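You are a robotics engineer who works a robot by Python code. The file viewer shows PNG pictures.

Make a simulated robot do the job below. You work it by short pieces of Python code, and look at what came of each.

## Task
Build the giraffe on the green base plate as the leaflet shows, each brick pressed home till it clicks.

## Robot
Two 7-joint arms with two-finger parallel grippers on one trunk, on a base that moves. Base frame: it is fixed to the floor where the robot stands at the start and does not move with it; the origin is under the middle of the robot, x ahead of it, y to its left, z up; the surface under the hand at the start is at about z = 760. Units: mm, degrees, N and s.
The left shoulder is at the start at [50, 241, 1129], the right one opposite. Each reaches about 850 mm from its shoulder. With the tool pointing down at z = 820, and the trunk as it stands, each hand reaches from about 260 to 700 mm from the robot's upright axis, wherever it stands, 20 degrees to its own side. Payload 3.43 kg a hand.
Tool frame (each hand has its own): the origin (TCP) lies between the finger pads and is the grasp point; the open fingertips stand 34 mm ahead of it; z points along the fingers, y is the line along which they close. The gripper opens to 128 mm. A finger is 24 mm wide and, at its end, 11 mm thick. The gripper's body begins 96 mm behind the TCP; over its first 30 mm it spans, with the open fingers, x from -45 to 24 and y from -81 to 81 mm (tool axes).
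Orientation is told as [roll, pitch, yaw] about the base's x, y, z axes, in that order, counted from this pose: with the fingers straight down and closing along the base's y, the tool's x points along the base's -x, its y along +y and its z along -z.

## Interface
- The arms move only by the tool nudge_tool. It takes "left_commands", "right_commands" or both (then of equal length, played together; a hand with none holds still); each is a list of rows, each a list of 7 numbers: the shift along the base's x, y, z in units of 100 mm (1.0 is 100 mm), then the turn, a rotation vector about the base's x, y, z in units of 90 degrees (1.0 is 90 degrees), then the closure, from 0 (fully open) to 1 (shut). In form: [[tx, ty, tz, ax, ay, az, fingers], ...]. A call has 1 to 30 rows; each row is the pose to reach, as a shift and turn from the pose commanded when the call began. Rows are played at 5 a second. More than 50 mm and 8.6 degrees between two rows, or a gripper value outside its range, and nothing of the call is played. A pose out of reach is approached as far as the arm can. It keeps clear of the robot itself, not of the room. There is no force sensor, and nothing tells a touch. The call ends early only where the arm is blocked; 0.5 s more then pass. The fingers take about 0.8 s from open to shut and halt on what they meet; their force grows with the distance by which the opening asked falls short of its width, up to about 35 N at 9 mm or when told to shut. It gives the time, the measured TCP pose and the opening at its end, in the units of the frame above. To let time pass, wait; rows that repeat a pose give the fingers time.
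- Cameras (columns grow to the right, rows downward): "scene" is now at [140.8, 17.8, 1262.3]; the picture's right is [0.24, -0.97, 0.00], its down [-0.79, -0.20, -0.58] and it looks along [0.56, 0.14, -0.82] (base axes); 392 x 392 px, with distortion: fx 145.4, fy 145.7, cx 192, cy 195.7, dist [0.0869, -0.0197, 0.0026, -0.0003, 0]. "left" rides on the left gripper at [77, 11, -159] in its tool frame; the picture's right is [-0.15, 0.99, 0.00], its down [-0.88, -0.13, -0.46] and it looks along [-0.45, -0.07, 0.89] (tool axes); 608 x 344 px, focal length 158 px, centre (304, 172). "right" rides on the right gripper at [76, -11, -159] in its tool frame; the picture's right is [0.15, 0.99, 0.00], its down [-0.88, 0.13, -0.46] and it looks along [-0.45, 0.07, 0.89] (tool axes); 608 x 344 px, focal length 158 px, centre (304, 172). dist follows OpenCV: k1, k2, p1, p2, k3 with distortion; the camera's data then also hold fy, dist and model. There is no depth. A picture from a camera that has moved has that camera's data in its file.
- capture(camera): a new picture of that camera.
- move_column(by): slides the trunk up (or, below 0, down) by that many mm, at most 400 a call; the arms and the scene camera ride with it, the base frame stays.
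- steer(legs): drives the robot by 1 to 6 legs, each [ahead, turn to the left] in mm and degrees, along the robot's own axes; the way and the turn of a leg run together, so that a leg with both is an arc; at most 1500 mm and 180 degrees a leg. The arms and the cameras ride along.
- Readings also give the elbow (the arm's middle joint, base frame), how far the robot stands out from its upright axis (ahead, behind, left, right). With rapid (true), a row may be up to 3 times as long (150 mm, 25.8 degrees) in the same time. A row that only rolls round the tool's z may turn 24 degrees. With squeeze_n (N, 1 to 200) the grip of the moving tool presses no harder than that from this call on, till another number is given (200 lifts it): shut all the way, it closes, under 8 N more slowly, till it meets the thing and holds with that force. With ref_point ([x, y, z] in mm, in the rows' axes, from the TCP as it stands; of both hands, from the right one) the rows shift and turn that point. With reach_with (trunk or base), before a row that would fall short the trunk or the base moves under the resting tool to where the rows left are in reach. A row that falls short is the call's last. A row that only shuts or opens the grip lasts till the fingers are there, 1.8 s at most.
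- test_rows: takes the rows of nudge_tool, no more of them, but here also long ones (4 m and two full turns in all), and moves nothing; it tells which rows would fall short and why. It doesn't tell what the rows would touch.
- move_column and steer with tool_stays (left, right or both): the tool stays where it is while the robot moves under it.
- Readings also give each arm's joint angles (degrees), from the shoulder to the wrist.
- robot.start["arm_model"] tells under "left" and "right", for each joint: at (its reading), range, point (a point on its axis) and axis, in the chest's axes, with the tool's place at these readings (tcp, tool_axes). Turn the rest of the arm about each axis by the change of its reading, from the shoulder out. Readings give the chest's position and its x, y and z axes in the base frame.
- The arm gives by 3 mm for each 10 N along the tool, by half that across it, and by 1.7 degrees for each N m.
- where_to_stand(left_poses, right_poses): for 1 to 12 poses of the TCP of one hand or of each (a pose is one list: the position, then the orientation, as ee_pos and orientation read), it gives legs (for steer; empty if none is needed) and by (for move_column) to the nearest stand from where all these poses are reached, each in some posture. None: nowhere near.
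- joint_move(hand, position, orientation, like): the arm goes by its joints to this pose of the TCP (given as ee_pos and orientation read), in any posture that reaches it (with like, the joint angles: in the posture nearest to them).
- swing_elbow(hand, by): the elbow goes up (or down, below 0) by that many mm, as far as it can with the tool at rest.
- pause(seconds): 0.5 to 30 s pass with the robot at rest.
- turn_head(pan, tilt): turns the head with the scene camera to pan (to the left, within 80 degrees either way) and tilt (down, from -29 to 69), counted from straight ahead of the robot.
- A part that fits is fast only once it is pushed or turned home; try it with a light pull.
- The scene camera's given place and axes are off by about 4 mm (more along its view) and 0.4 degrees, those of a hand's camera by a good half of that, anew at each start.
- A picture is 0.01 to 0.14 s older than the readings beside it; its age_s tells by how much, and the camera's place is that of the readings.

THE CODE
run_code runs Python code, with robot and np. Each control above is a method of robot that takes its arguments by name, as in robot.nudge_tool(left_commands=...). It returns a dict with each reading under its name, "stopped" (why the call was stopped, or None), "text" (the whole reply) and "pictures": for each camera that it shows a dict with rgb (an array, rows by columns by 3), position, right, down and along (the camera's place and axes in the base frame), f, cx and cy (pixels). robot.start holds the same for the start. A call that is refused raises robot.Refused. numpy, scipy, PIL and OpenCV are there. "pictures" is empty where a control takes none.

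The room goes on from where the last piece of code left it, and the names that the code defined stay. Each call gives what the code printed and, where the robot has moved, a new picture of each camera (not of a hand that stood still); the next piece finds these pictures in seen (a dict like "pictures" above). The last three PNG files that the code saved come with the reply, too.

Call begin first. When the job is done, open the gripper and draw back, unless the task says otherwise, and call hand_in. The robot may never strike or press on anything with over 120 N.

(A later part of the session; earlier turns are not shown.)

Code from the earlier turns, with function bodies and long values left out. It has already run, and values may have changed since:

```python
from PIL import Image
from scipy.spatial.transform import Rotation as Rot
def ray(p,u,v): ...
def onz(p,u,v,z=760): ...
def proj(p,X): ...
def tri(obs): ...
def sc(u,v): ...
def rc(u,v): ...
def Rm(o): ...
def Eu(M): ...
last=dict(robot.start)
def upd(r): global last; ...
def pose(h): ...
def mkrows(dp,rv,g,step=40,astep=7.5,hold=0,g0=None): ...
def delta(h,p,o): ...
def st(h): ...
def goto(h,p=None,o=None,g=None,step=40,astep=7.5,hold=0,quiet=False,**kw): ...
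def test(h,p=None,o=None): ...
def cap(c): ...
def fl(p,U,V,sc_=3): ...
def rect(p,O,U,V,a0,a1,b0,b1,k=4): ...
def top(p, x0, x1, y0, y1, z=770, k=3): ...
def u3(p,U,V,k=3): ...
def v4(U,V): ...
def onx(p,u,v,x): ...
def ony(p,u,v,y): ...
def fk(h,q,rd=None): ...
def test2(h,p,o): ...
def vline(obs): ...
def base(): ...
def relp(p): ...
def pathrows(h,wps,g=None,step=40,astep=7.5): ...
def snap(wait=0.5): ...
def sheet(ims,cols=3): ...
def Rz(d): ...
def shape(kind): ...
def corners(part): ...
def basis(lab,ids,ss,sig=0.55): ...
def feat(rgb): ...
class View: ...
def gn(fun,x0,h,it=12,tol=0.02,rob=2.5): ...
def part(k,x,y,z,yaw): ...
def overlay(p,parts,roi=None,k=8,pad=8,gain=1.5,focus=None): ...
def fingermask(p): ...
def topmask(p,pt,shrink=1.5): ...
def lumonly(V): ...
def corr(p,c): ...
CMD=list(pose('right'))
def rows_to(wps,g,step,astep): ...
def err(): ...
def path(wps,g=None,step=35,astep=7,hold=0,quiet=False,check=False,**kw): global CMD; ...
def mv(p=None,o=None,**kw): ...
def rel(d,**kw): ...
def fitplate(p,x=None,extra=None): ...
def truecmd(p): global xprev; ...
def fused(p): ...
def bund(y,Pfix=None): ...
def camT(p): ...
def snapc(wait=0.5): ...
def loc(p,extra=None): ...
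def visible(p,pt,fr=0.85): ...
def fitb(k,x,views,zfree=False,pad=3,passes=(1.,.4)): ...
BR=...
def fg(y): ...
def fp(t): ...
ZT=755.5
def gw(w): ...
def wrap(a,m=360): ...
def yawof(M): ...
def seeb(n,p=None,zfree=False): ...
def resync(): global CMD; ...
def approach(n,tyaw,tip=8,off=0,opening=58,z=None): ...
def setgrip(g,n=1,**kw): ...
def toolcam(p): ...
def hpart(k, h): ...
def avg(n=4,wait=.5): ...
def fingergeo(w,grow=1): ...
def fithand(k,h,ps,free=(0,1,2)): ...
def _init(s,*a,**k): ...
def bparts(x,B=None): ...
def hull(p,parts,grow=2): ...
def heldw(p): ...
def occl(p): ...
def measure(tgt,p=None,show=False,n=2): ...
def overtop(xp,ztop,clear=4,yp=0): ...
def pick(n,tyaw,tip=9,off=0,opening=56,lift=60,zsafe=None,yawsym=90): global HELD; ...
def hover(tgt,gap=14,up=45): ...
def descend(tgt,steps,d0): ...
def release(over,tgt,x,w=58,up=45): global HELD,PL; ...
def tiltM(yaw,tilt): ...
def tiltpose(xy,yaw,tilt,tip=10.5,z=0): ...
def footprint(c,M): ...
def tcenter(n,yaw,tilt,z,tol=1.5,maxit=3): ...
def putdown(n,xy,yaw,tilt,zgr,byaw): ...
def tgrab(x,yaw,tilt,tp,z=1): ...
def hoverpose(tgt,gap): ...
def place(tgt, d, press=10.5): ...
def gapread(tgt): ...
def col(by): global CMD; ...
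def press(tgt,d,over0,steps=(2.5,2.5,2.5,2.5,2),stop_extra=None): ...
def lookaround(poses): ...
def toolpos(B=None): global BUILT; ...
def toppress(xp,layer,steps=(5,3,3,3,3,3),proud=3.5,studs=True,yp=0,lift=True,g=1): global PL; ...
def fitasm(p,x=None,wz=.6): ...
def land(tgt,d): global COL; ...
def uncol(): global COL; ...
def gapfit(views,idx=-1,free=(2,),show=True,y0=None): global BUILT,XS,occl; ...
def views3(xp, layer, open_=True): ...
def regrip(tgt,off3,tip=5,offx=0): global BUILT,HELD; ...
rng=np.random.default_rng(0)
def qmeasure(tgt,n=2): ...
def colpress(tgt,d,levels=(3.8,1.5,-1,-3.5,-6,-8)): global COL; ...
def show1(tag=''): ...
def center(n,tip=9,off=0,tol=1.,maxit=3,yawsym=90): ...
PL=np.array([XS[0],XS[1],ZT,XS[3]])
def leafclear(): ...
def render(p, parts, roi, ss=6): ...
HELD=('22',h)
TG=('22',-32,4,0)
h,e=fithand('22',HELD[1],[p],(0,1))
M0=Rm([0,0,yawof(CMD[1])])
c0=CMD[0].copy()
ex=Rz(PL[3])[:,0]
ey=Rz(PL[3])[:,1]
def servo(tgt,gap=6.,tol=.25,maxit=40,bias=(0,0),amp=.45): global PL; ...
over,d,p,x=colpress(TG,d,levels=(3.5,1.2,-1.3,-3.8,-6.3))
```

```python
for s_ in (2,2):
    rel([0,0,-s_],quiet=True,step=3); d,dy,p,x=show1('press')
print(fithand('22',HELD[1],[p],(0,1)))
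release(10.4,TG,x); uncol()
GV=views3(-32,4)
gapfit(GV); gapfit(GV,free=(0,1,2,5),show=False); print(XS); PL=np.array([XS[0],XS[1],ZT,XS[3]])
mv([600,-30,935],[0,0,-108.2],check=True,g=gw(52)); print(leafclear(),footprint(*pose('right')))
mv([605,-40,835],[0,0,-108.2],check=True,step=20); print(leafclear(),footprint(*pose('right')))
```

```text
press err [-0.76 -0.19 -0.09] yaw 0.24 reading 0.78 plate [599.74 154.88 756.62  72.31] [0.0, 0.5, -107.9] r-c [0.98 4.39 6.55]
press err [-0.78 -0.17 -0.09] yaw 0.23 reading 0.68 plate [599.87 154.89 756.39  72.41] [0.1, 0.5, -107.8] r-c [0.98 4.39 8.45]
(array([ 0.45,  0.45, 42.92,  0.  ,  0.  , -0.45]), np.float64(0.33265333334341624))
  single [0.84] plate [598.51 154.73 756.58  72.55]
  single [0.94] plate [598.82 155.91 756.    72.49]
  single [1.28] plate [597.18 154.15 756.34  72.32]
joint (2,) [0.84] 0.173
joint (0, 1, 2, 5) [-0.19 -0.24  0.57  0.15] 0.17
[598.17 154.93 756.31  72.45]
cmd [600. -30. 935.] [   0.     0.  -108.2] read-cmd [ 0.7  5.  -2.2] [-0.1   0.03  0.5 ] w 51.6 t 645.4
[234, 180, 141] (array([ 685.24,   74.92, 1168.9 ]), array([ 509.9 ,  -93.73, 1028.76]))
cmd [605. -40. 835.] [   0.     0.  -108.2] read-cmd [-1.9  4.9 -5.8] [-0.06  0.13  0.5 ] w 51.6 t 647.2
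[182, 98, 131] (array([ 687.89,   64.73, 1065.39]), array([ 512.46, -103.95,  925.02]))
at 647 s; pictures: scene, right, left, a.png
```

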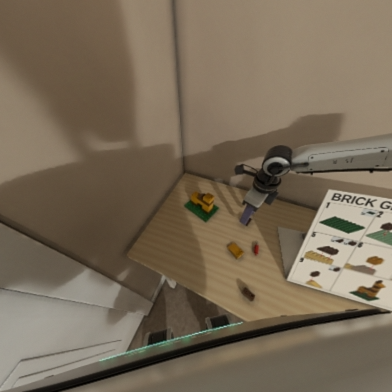

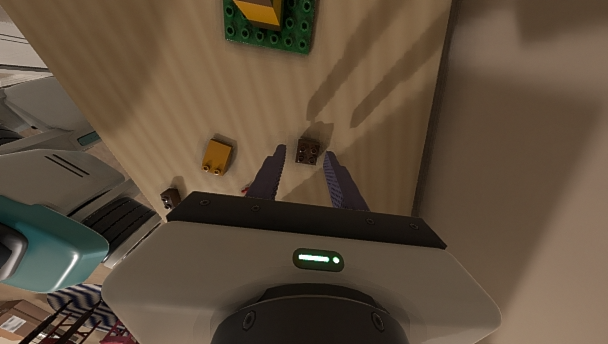

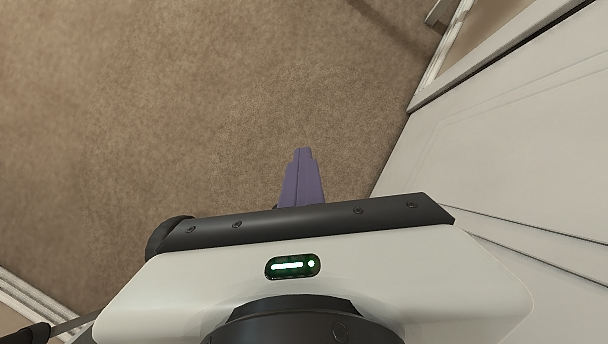

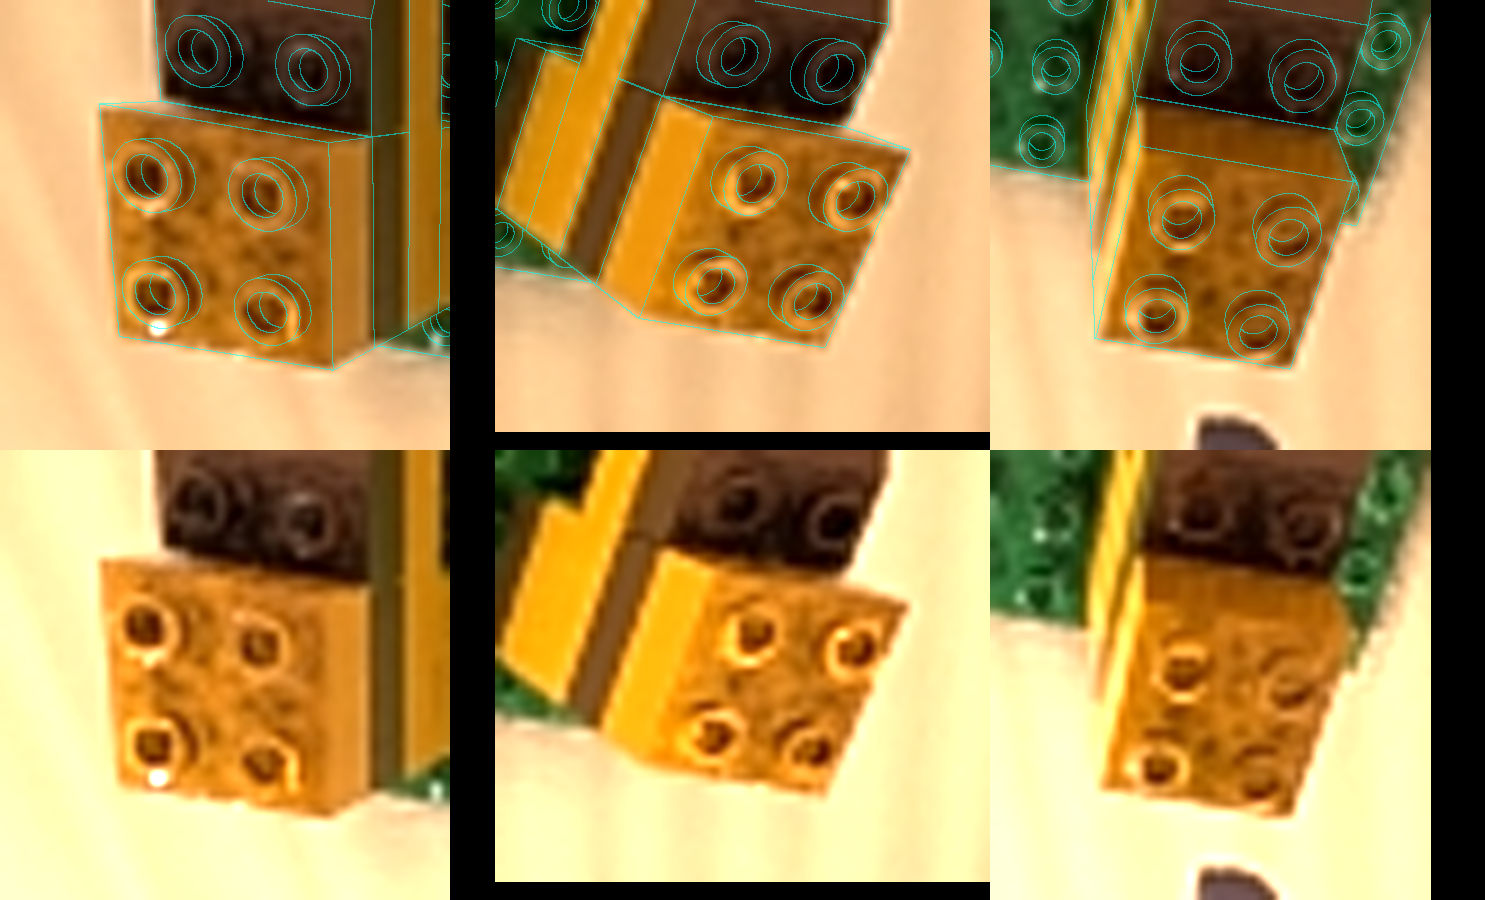

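```python
upd(robot.swing_elbow(hand='right',by=45)); st('right'); print(leafclear(),err())
ph=pick('b2',-108.2,tip=6,opening=52,zsafe=CMD[0][2],lift=8); print(leafclear())
rel([0,10,150],step=25); ph=avg(3); h,e=fithand('22',HELD[1],[ph],(0,1)); print(h); HELD=('22',h)
HELD[1][5]=-.45; HELD[1][1]=.38
TG=('22',-32,5,0)
hover(TG,gap=15,up=30)
d,dy,p,x=measure(TG,show=True); h,e=fithand('22',HELD[1],[p],(0,1)); print(h); HELD[1][0]=h[0]
```

```text
right [603.3, -34.9, 829.7] [0.0, 0.0, -107.8] w 51.6 q [113.3, 47.3, -140.9, 108.1, -83.5, 54.0, 13.2] elb [566.3, -276.4, 1237.9] t 648.1
[225, 113, 130] (array([-1.7,  5.1, -5.3]), array([0. , 0. , 0.4]))
b2 hover fit [606.79 -39.24 755.5  -19.22] 0.23
  d [  1.06  -4.7  -32.12] dyaw -1.49
  d [-1.54 -0.6  -0.67] dyaw 0.11
  d [ 0.    0.65 -0.31] dyaw 0.13
cmd [606.24 -43.91 802.34] [   0.      0.   -109.69] read-cmd [ 0.36  3.61 -2.54] [0.13 0.06 0.29] w 30.5 t 653.1
tz [np.float64(798.8099038546886), np.float64(799.004455159658)] held [ 0.33  0.48 43.41  0.    0.    0.  ] 0.356 w 30.5
[182, 84, 127]
cmd [606.24 -33.91 960.34] [   0.      0.   -109.69] read-cmd [ 0.46  4.61 -3.14] [0.13 0.06 0.39] w 30.5 t 656.6
[-0.26  0.61 43.41  0.    0.    0.  ]
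cmd [587.82 118.81 923.05] [   0.      0.   -108.05] read-cmd [-0.32  4.59 -6.25] [ 0.1  -0.03  0.25] w 30.5 t 659.6
err(plate frame) [-1.96  0.49 14.32] yaw 0.32 tilt [-0.13  0.02] | plate [598.58 155.72 756.95  72.32] coarse [ 0.23  0.43 -0.95  0.16] | r-c [-0.42  4.79 -6.45] w 30.5
[ 0.41  0.16 43.41  0.    0.   -0.45]
at 660 s; pictures: scene, right, h.png, a.png
```

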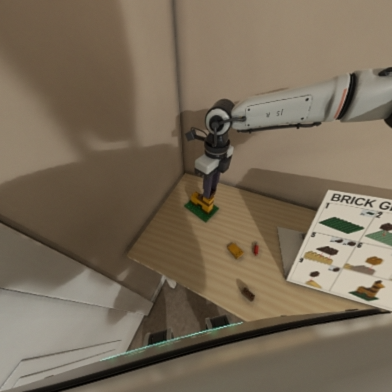

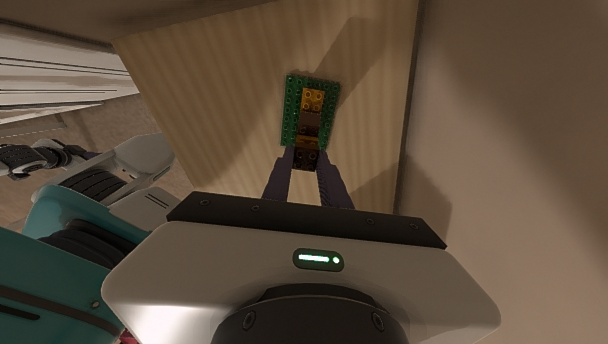

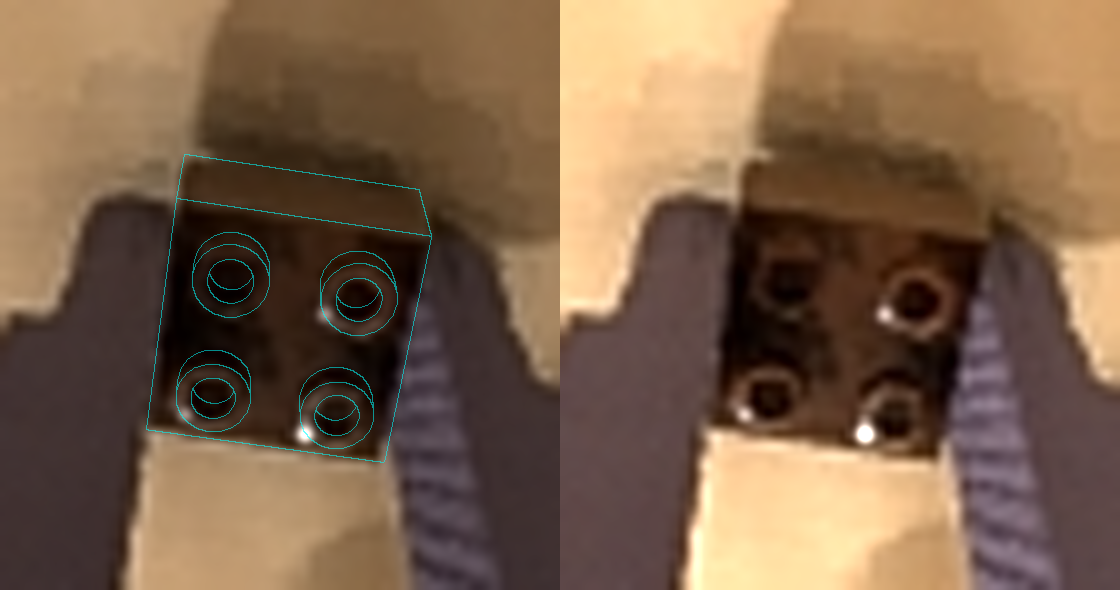

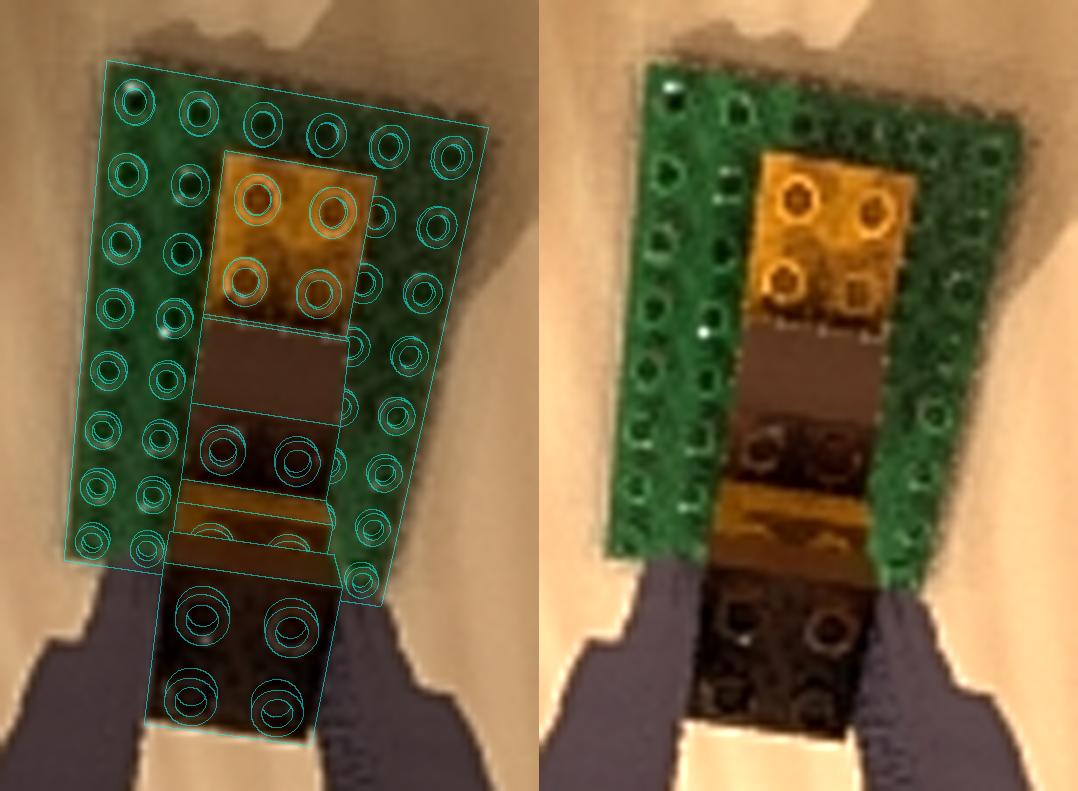

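```python
d,dy,p,x=servo(TG,gap=6,bias=(-.2,-.2))
over,d,p,x=colpress(TG,d,levels=(3.5,1.2,-1.3,-3.8,-6.3))
```

```text
6 [[-1.2, 0.6, 14.2], [-0.6, -0.2, 8.9], [-0.5, -0.1, 6.6], [1.0, -0.2, 6.2], [0.3, 0.4, 6.8], [-0.4, -0.4, 7.1]] yaw -0.12 dither [ 0.41 -0.12]
cmd gap 3.5 err [-0.2  -0.43  2.96] yaw 0.77 reading 3.39 over -0.5 plate [598.76 155.54 756.    71.44] [0.0, 0.9, -108.3]
cmd gap 1.2 err [-0.15 -0.32  2.06] yaw 0.75 reading 2.59 over 0.9 plate [598.83 155.37 756.26  71.35] [0.1, 0.9, -108.4]
cmd gap -1.3 err [-0.09 -0.3   1.75] yaw 0.74 reading 2.29 over 3.1 plate [598.71 155.32 756.29  71.42] [0.1, 0.9, -108.3]
cmd gap -3.8 err [ 0.17 -0.27 -0.12] yaw 0.80 reading 0.29 over 3.7 plate [598.82 154.9  756.46  71.44] [0.0, 0.7, -108.2]
cmd gap -6.3 err [ 0.13 -0.35 -0.67] yaw 0.82 reading -0.41 over 5.6 plate [598.51 153.91 756.27  71.33] [0.1, 0.7, -108.3]
at 672 s; pictures: scene, right, left
```

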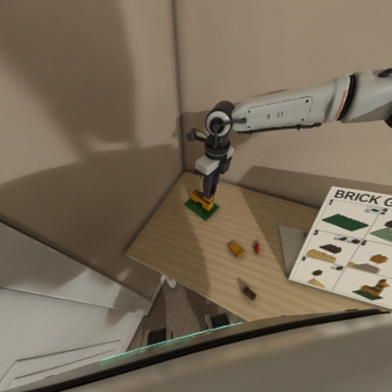

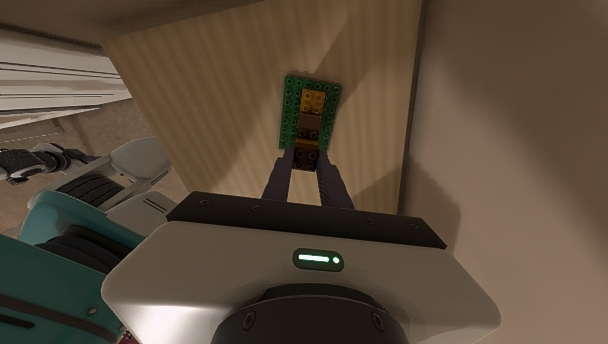

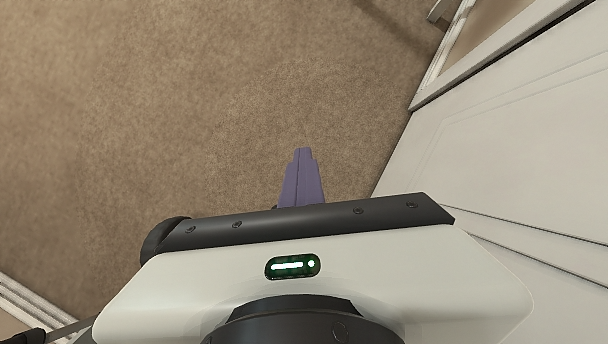

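```python
for s_ in (2.5,2.5):
    rel([0,0,-s_],quiet=True,step=3); d,dy,p,x=show1('press')
release(10.5,TG,x); uncol()
GV=views3(-32,5)
gapfit(GV); gapfit(GV,free=(0,1,2,5),show=False); print(XS); PL=np.array([XS[0],XS[1],ZT,XS[3]])
mv([490,20,CMD[0][2]],[0,0,-30],check=True,quiet=True)
ph=pick('head',57.7,tip=5,off=7,opening=50,zsafe=900,yawsym=180,lift=90); print(leafclear())
```

```text
press err [ 0.06 -0.21 -1.44] yaw 0.77 reading -0.51 plate [599.16 153.95 756.81  71.4 ] [0.1, 0.6, -108.3] r-c [-0.78  3.36  4.31]
press err [ 0.06 -0.09 -1.1 ] yaw 0.68 reading -0.61 plate [599.24 153.85 756.42  71.48] [0.2, 0.4, -108.3] r-c [-0.78  3.46  6.71]
  single [-0.11] plate [598.7 154.6 756.   71.4]
  single [0.2] plate [598.71 155.49 756.    71.77]
  single [0.14] plate [598.22 155.27 755.9   71.39]
joint (2,) [-0.16] 0.129
joint (0, 1, 2, 5) [-0.08 -0.01 -0.13  0.28] 0.126
[598.54 155.12 755.97  71.52]
head hover fit [468.05 -25.51 755.5   58.01] 0.21
  d [  0.01   1.94 -34.91] dyaw 0.36
  d [ 0.05 -0.68  2.07] dyaw -0.15
  d [-0.19 -0.38  0.09] dyaw -0.17
cmd [464.44 -33.31 799.25] [ 0.    0.   58.06] read-cmd [-0.14  2.21 -1.25] [0.   0.   0.14] w 31.0 t 694.1
tz [np.float64(797.412508369667), np.float64(797.3725078308171)] held [  -7.46    0.32   41.89    0.      0.   -180.  ] 0.201 w 30.9
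[194, 165, 157]
at 697 s; pictures: scene, right, left, a.png, h.png
```

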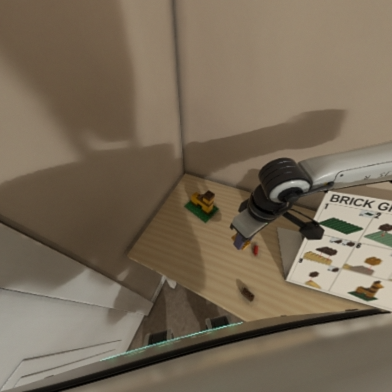

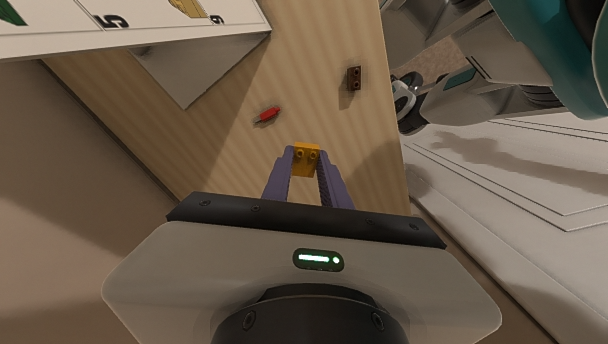

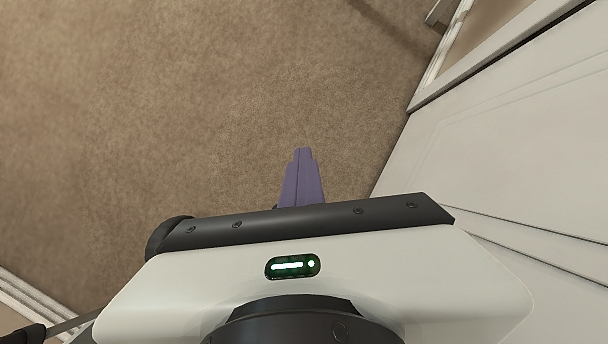

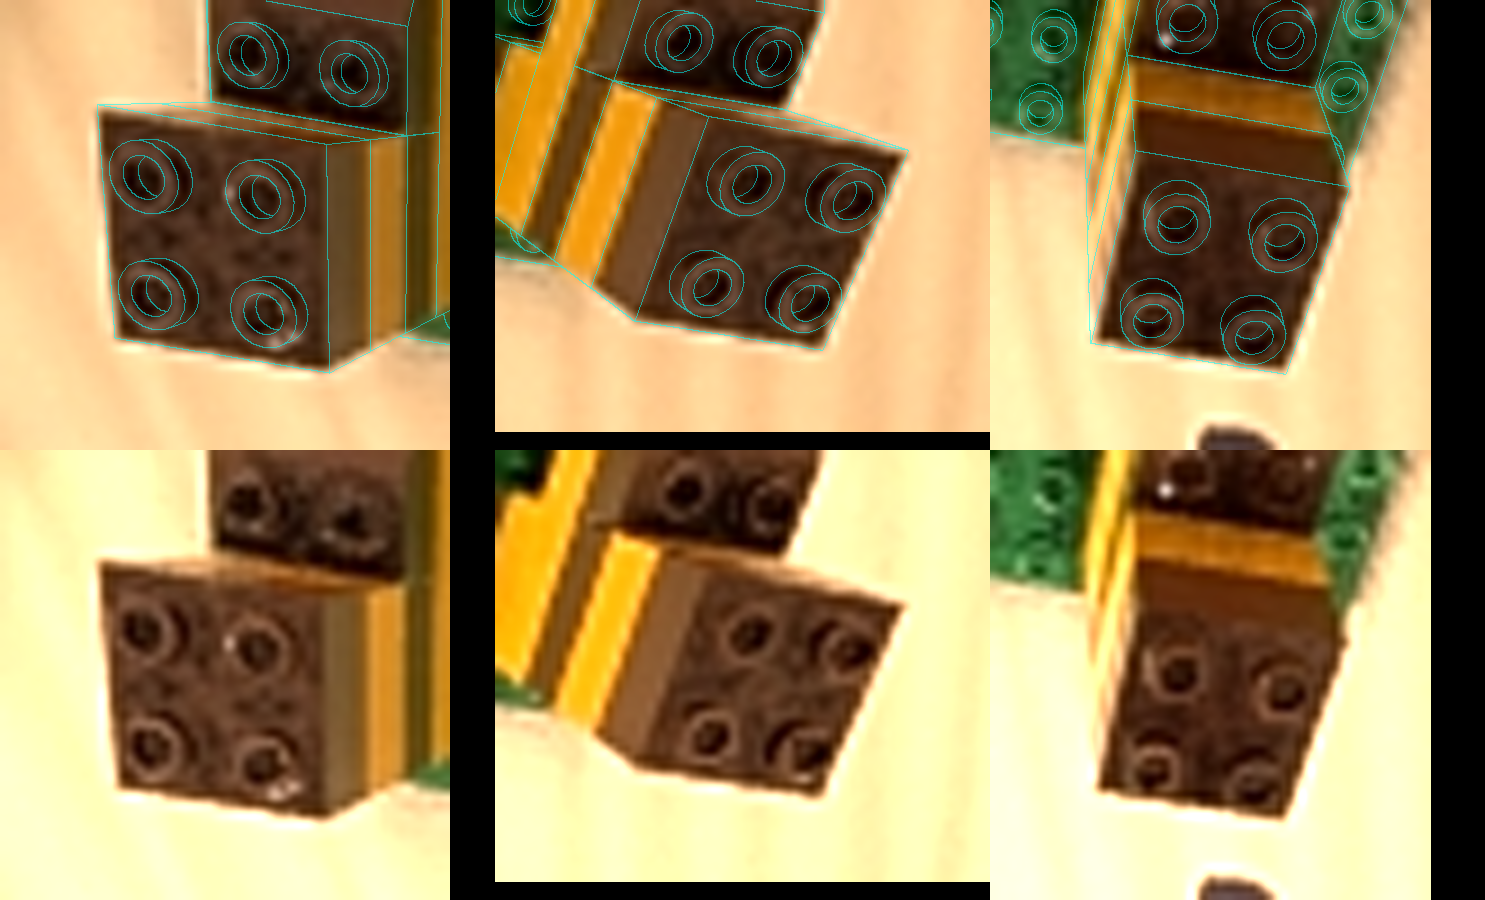

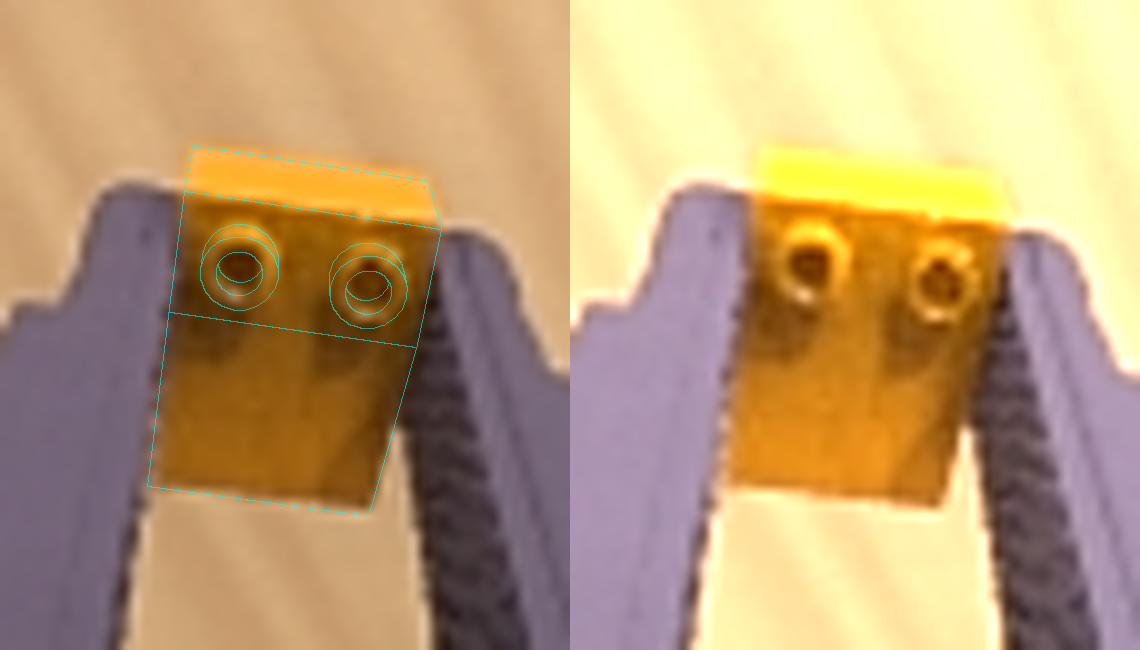

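```python
HELD[1][5]=-180-.45; HELD[1][1]=.38
TG=('s3',-40,6,180)
mv([480,20,965],[0,0,0],check=True,quiet=True)
hover(TG,gap=15,up=30)
d,dy,p,x=measure(TG,show=True); h,e=fithand('s3',HELD[1],[p],(0,1)); print(h); print(fithand('s3',HELD[1],[p],(0,1,5)))
```

```text
cmd [588.29 119.11 938.59] [   0.      0.   -108.98] read-cmd [-0.69  3.69 -2.49] [0.35 0.09 0.08] w 30.9 t 702.9
err(plate frame) [-0.68 -0.3  15.04] yaw 0.35 tilt [-0.19 -0.13] | plate [598.23 155.13 756.81  71.27] coarse [ 0.42  0.42 -0.81  0.22] | r-c [-0.99  3.89 -2.89] w 30.9
[  -7.25    0.34   41.89    0.      0.   -180.45]
(array([  -7.22,    0.42,   41.89,    0.  ,    0.  , -180.82]), np.float64(0.21439909946690966))
at 703 s; pictures: scene, right, a.png
```

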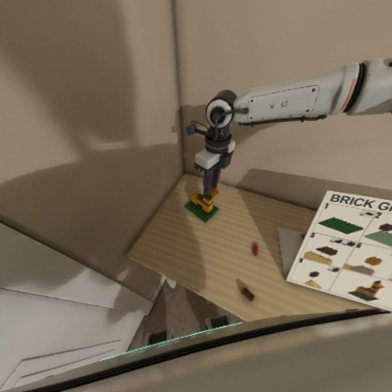

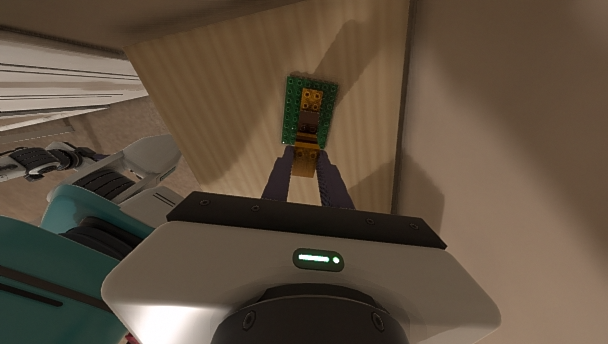

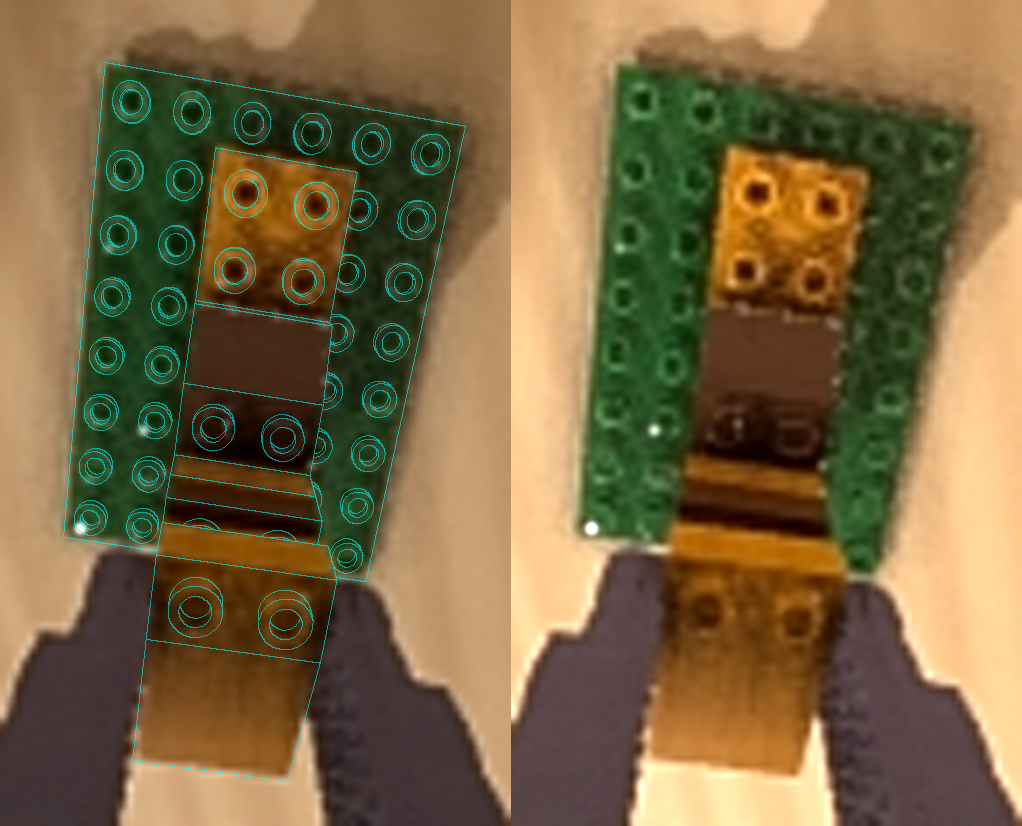

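```python
HELD[1][0]=-7.1
d,dy,p,x=servo(TG,gap=6,bias=(-.05,-.2))
over,d,p,x=colpress(TG,d,levels=(3.5,1.2,-1.3,-3.8,-6.3))
```

```text
7 [[-0.3, -0.4, 14.9], [0.3, -0.9, 6.2], [-0.1, -0.5, 8.3], [-0.4, -0.1, 3.6], [-0.4, -0.3, 6.0], [0.4, -0.1, 6.4], [-0.1, -0.1, 6.1]] yaw -0.10 dither [-0.08  0.37]
cmd gap 3.5 err [0.09 0.05 3.12] yaw -0.19 reading 4.61 over -0.4 plate [598.59 155.13 756.82  71.45] [-0.2, -0.1, -109.2]
cmd gap 1.2 err [-0.79 -0.12  1.49] yaw -0.35 reading 3.01 over 0.3 plate [599.04 155.49 757.15  71.58] [-0.2, -0.1, -109.3]
cmd gap -1.3 err [-0.67 -0.14  1.5 ] yaw -0.37 reading 2.71 over 2.8 plate [598.87 155.38 756.82  71.6 ] [-0.2, -0.1, -109.3]
cmd gap -3.8 err [-0.81 -0.27  0.78] yaw -0.27 reading 2.51 over 4.6 plate [598.74 155.81 756.86  71.39] [-0.1, 0.0, -109.3]
cmd gap -6.3 err [-0.79 -0.1  -1.62] yaw -0.29 reading 0.01 over 4.7 plate [599.33 155.91 757.    71.47] [-0.1, 0.0, -109.3]
at 716 s; pictures: scene, right, left
```

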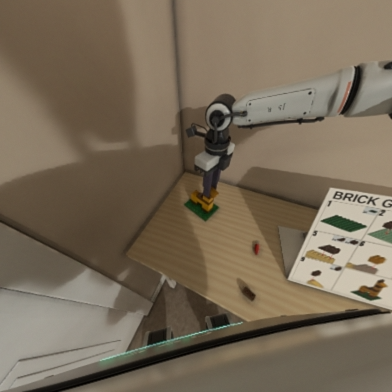

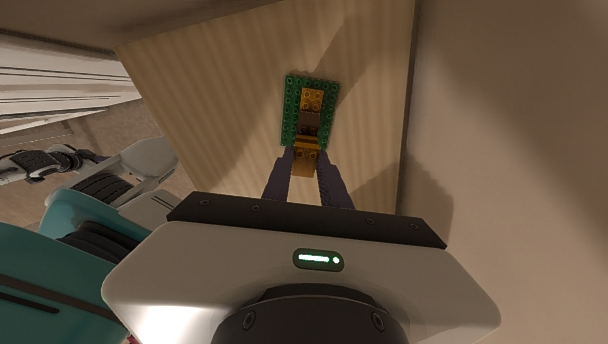

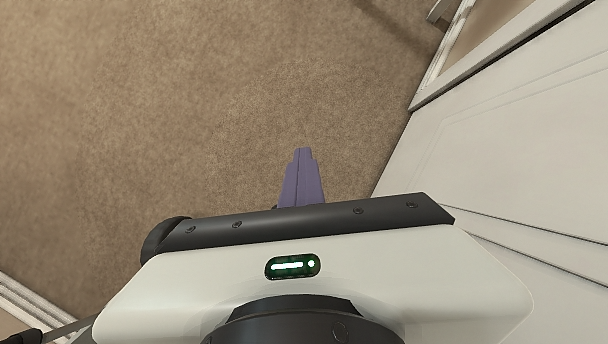

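```python
for s_ in (3,3):
    rel([0,0,-s_],quiet=True,step=3); d,dy,p,x=show1('press')
release(10.6,TG,x); uncol()
GV=views3(-36,6)
gapfit(GV); gapfit(GV,free=(0,1,2,3,4,5),show=False); print(XS); PL=np.array([XS[0],XS[1],ZT,XS[3]])
mv([470,0,CMD[0][2]],[0,0,-40],check=True,quiet=True)
mv([430,-50,860],[0,0,-11],check=True,g=gw(52))
BR['horn']=('12',np.array([359,-82,ZT,-11.]))
p,x,tp,tM,e=seeb('horn'); p,x,tp,tM,e=(BR.update(horn=('12',x)),seeb('horn',p))[1]; BR['horn']=('12',x); print(x,e)
Image.fromarray(overlay(p,[part('12',*x)],pad=25,k=10)).save('b.png')
for yw in (x[3],x[3]-180):
    rows,_,_=rows_to([([x[0],x[1],835],[0,0,yw+(5 if yw<-100 else 0)]),([x[0],x[1],797],None)],.6,35,8); print(robot.test_rows(right_commands=rows)['text'][:400])
```

```text
press err [-0.8  -0.29 -1.66] yaw -0.22 reading -0.09 plate [599.16 155.93 756.55  71.44] [-0.1, 0.1, -109.2] r-c [1.63 4.29 3.96]
press err [-0.56 -0.23 -1.71] yaw -0.26 reading -0.29 plate [599.25 155.87 756.41  71.47] [0.0, 0.1, -109.2] r-c [1.73 4.49 6.76]
  single [-0.28] plate [598.19 155.44 756.51  71.52]
  single [0.63] plate [599.29 156.07 756.    71.66]
  single [0.62] plate [598.57 155.34 756.41  71.42]
joint (2,) [0.51] 0.101
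joint (0, 1, 2, 3, 4, 5) [ 0.16 -0.17  0.37  0.46 -0.47 -0.07] 0.098
[598.69 155.62 756.31  71.53]
cmd [430. -50. 860.] [  0.   0. -11.] read-cmd [-0.7  6.3 -3.1] [ 0.1  -0.02  0.1 ] w 51.8 t 730.8
[357.66 -86.59 755.5  -15.35] 0.19506687288525854
right hand would fall short: row 1, 2, 3, 4, 5 (row 1: joint 4 at its end (1 is at the shoulder); short by 4.0 mm and 0.0 degrees; no clear posture reaches the last pose from here; it does with the base -100.0 mm ahead and 0.0 to the left; it does with the tool turned by [-14.0, 4.0, 0.0] degrees about the base axes; with reach_with the robot looks for a place from which the rows are in reach)
right hand would fall short: row 8, 9, 10, 11, 12, 13, 14, 15, 16, 17, 18, 19, 20, 21, 22, 23, 24, 25 (row 8: joint 4 at its end (1 is at the shoulder); short by 4.0 mm and 4.0 degrees; the last pose is in reach with the trunk moved by 50.0 mm; with reach_with the robot looks for a place from which the rows are in reach)
at 731 s; pictures: scene, right, left, a.png, b.png
```

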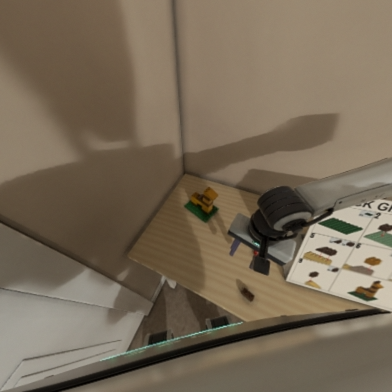

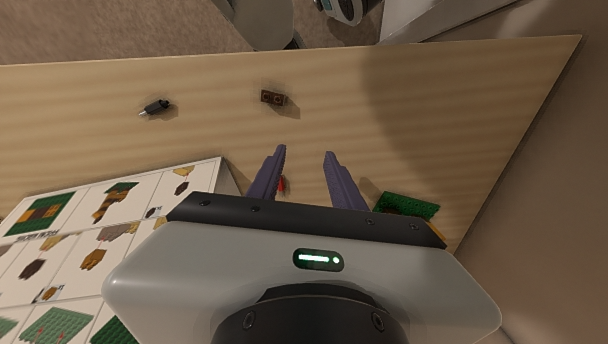

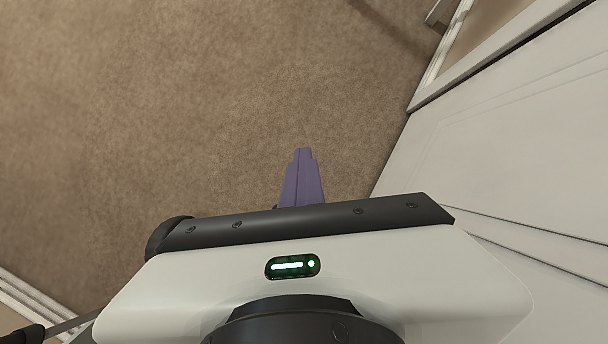

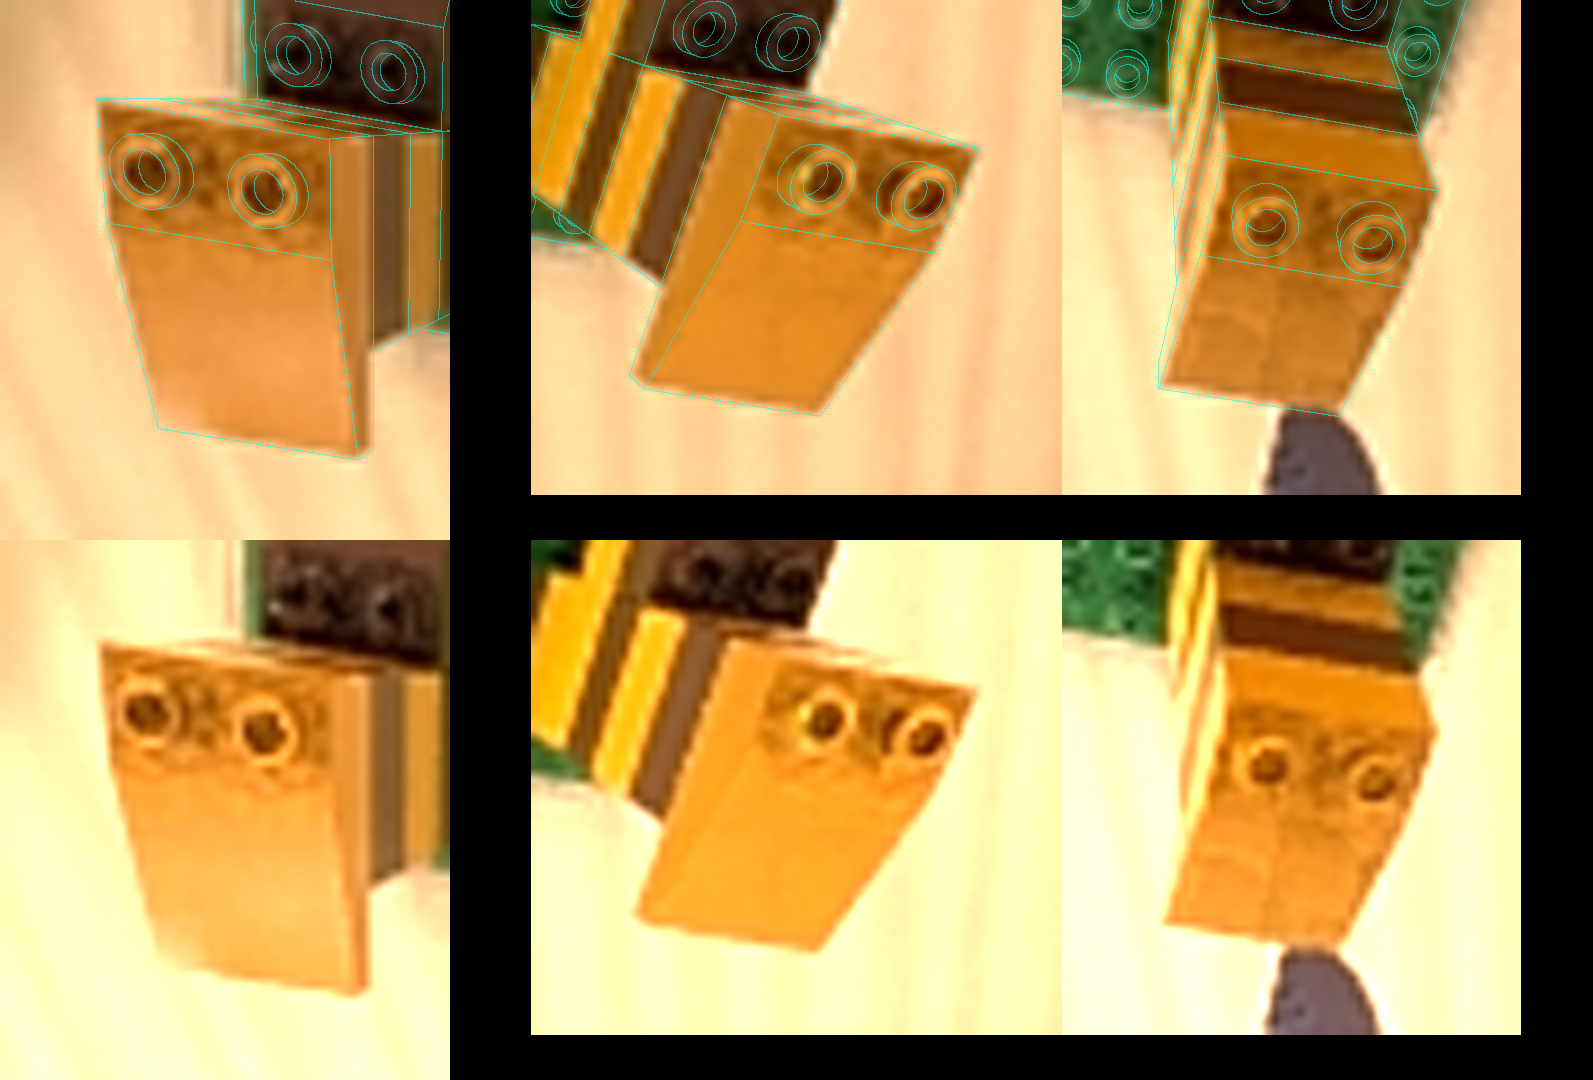

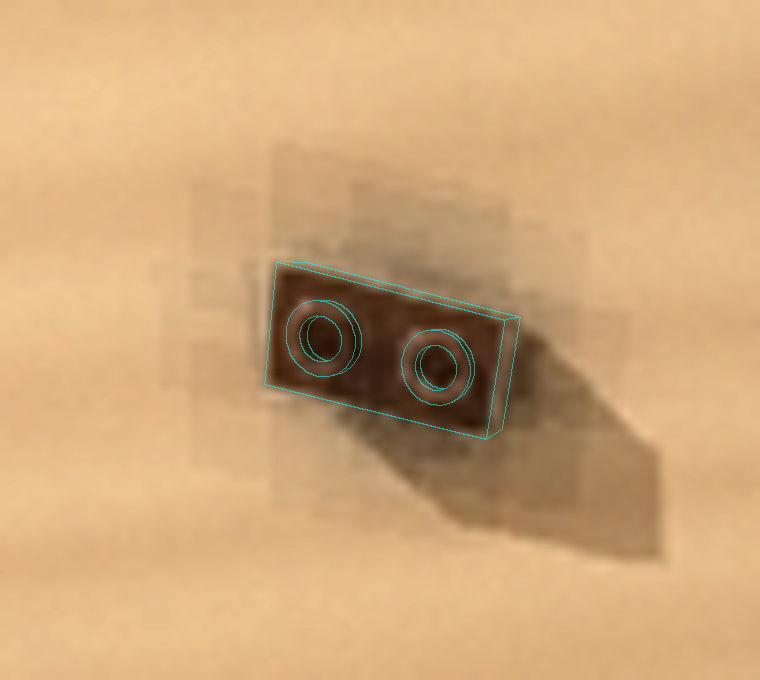

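```python
mv([470,-20,880],quiet=True)
upd(robot.steer(legs=[[-130,0]])); base(); upd(robot.pause(seconds=.5)); CMD=list(pose('right')); st('right')
ph=pick('horn',-15.3,tip=6,opening=52,zsafe=CMD[0][2],yawsym=180,lift=80); print(leafclear())
```

```text
base [-17.8, -112.6, 33.8] out [388.0, 280.0, 414.0, 536.0] chest [-17.7, -113.4, 1172.6] col [-345.0, 56.0]
right [358.4, -90.9, 877.2] [0.1, 0.1, -11.0] w 51.8 q [102.5, 50.2, -117.5, 131.6, -95.8, 71.2, -54.8] elb [460.0, -358.9, 1209.8] t 734.2
horn hover fit [357.64 -86.98 755.5  -15.14] 0.18
  d [ -1.73  -1.13 -34.24] dyaw 0.15
  d [ 0.52  0.69 -0.24] dyaw 0.22
cmd [355.93 -87.72 799.26] [  0.     0.   -15.15] read-cmd [ 2.07  0.02 -0.26] [ 0.15  0.17 -0.15] w 31.0 t 739.5
tz [np.float64(798.7388423971867), np.float64(798.7394850283629)] held [  -0.69    0.41   43.24    0.      0.   -180.  ] 0.117 w 31.0
[250, 238, 166]
at 742 s; pictures: scene, right, left, h.png
```

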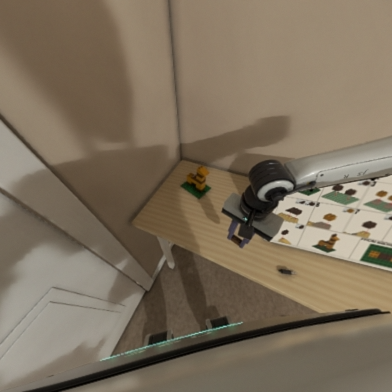

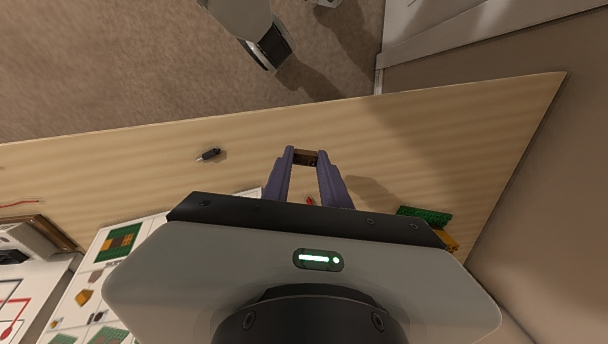

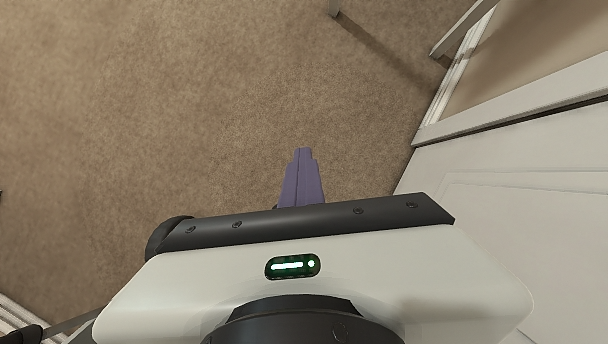

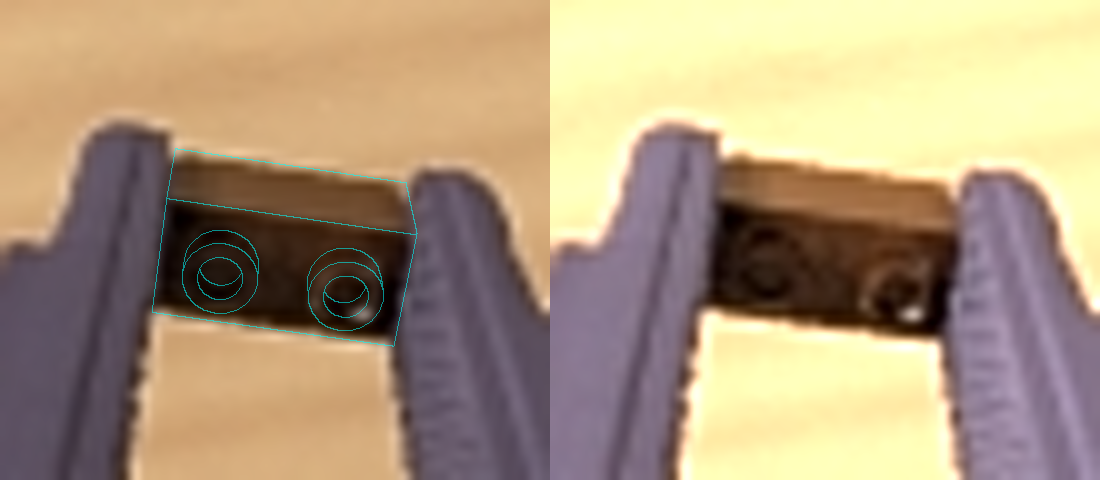

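```python
mv([365,-70,985],[0,0,-40],check=True,quiet=True)
upd(robot.steer(legs=[[125,0]])); base(); upd(robot.pause(seconds=.5)); CMD=list(pose('right')); st('right')
HELD[1][5]=-.45; HELD[1][1]=.38
TG=('12',-24,7,0)
hover(TG,gap=16,up=28)
d,dy,p,x=measure(TG,show=True); h,e=fithand('12',HELD[1],[p],(0,1)); print(h)
```

```text
base [86.2, -43.8, 33.9] out [411.0, 280.0, 412.0, 529.0] chest [85.3, -44.0, 1176.7] col [-349.0, 52.0]
right [469.8, -0.1, 982.9] [0.0, 0.1, -39.6] w 31.0 q [112.8, 49.4, -106.2, 128.5, -77.5, 82.0, -30.3] elb [555.8, -284.9, 1258.6] t 745.0
cmd [593.1  134.67 953.28] [   0.      0.   -108.97] read-cmd [-1.3  -2.57 -0.18] [-0.06  0.13 -0.03] w 31.0 t 749.0
err(plate frame) [-0.6  -0.58 13.02] yaw 0.03 tilt [ 0.12 -0.06] | plate [599.2  155.66 756.    71.41] coarse [0.25 0.34 0.   0.19] | r-c [-1.2  -2.57 -0.38] w 31.0
[-0.57  0.61 43.24  0.    0.   -0.45]
at 749 s; pictures: scene, right, left, a.png
```

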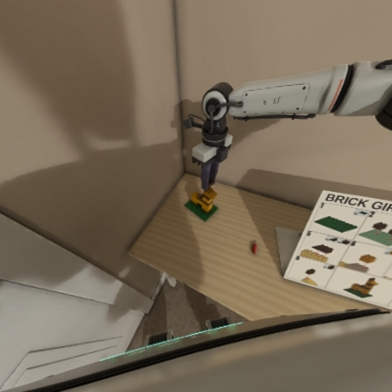

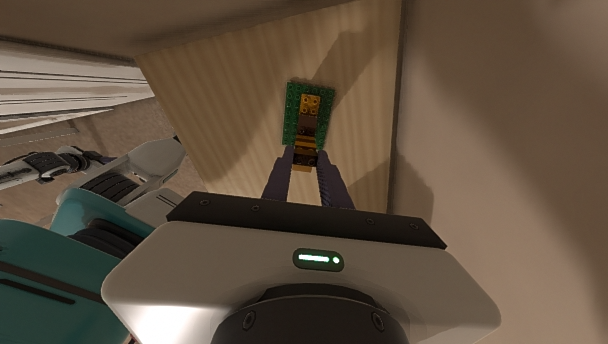

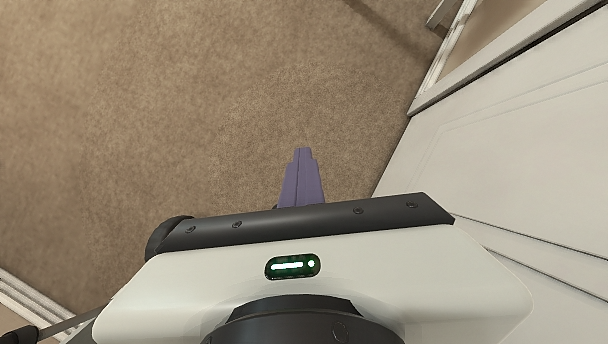

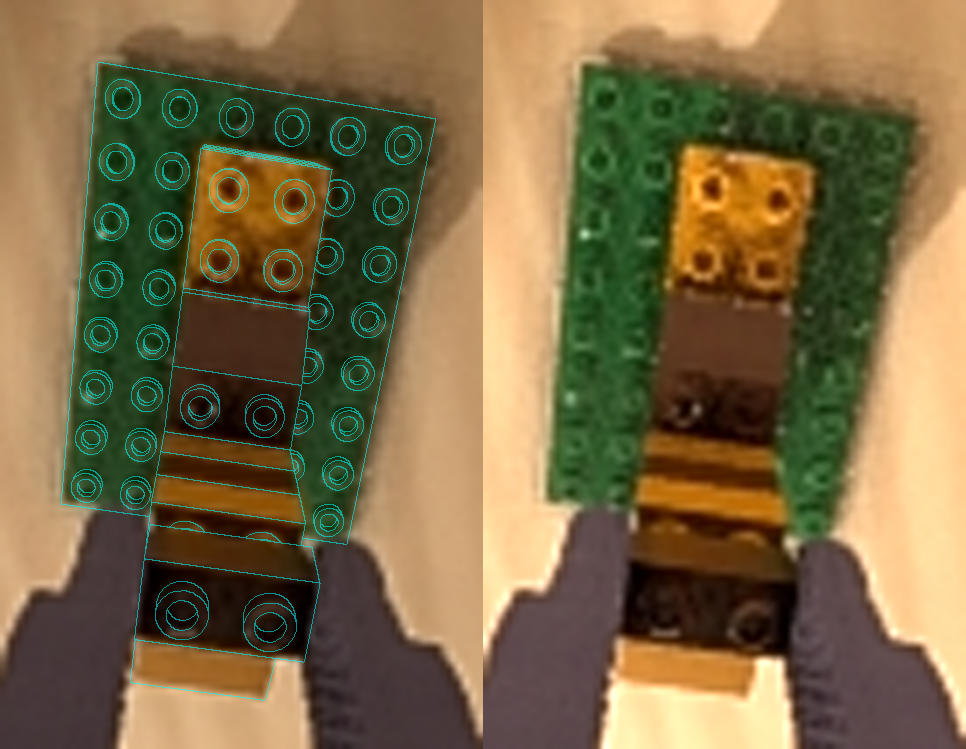

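```python
HELD[1][0]=-.57
d,dy,p,x=servo(TG,gap=5.8,bias=(-.35,-.2))
over,d,p,x=colpress(TG,d,levels=(3.2,1.,-1.3,-3.6,-5.8))
```

```text
5 [[-0.6, -0.4, 12.9], [0.0, 0.3, 7.0], [-0.7, -0.7, 6.2], [-0.6, -0.4, 6.4], [-0.5, -0.4, 6.5]] yaw -0.08 dither [-0.41  0.29]
cmd gap 3.2 err [-0.36 -0.09  2.47] yaw -0.12 reading 2.46 over -0.7 plate [599.15 156.39 756.    71.56] [-0.1, -0.1, -109.0]
cmd gap 1.0 err [-0.2  -0.36  1.94] yaw 0.02 reading 2.56 over 0.9 plate [598.52 155.64 756.    71.42] [-0.1, -0.1, -109.0]
cmd gap -1.3 err [-0.44 -0.5  -0.35] yaw 0.12 reading 0.06 over 1.0 plate [598.55 156.25 756.13  71.29] [-0.1, -0.1, -109.0]
cmd gap -3.6 err [-0.23 -0.34 -1.44] yaw -0.02 reading -0.54 over 2.2 plate [599.41 156.78 756.46  71.43] [-0.1, -0.1, -109.0]
cmd gap -5.8 err [-0.22 -0.34 -1.43] yaw 0.12 reading -0.54 over 4.4 plate [599.53 156.73 756.45  71.3 ] [0.0, -0.1, -109.0]
at 759 s; pictures: scene, right, left
```

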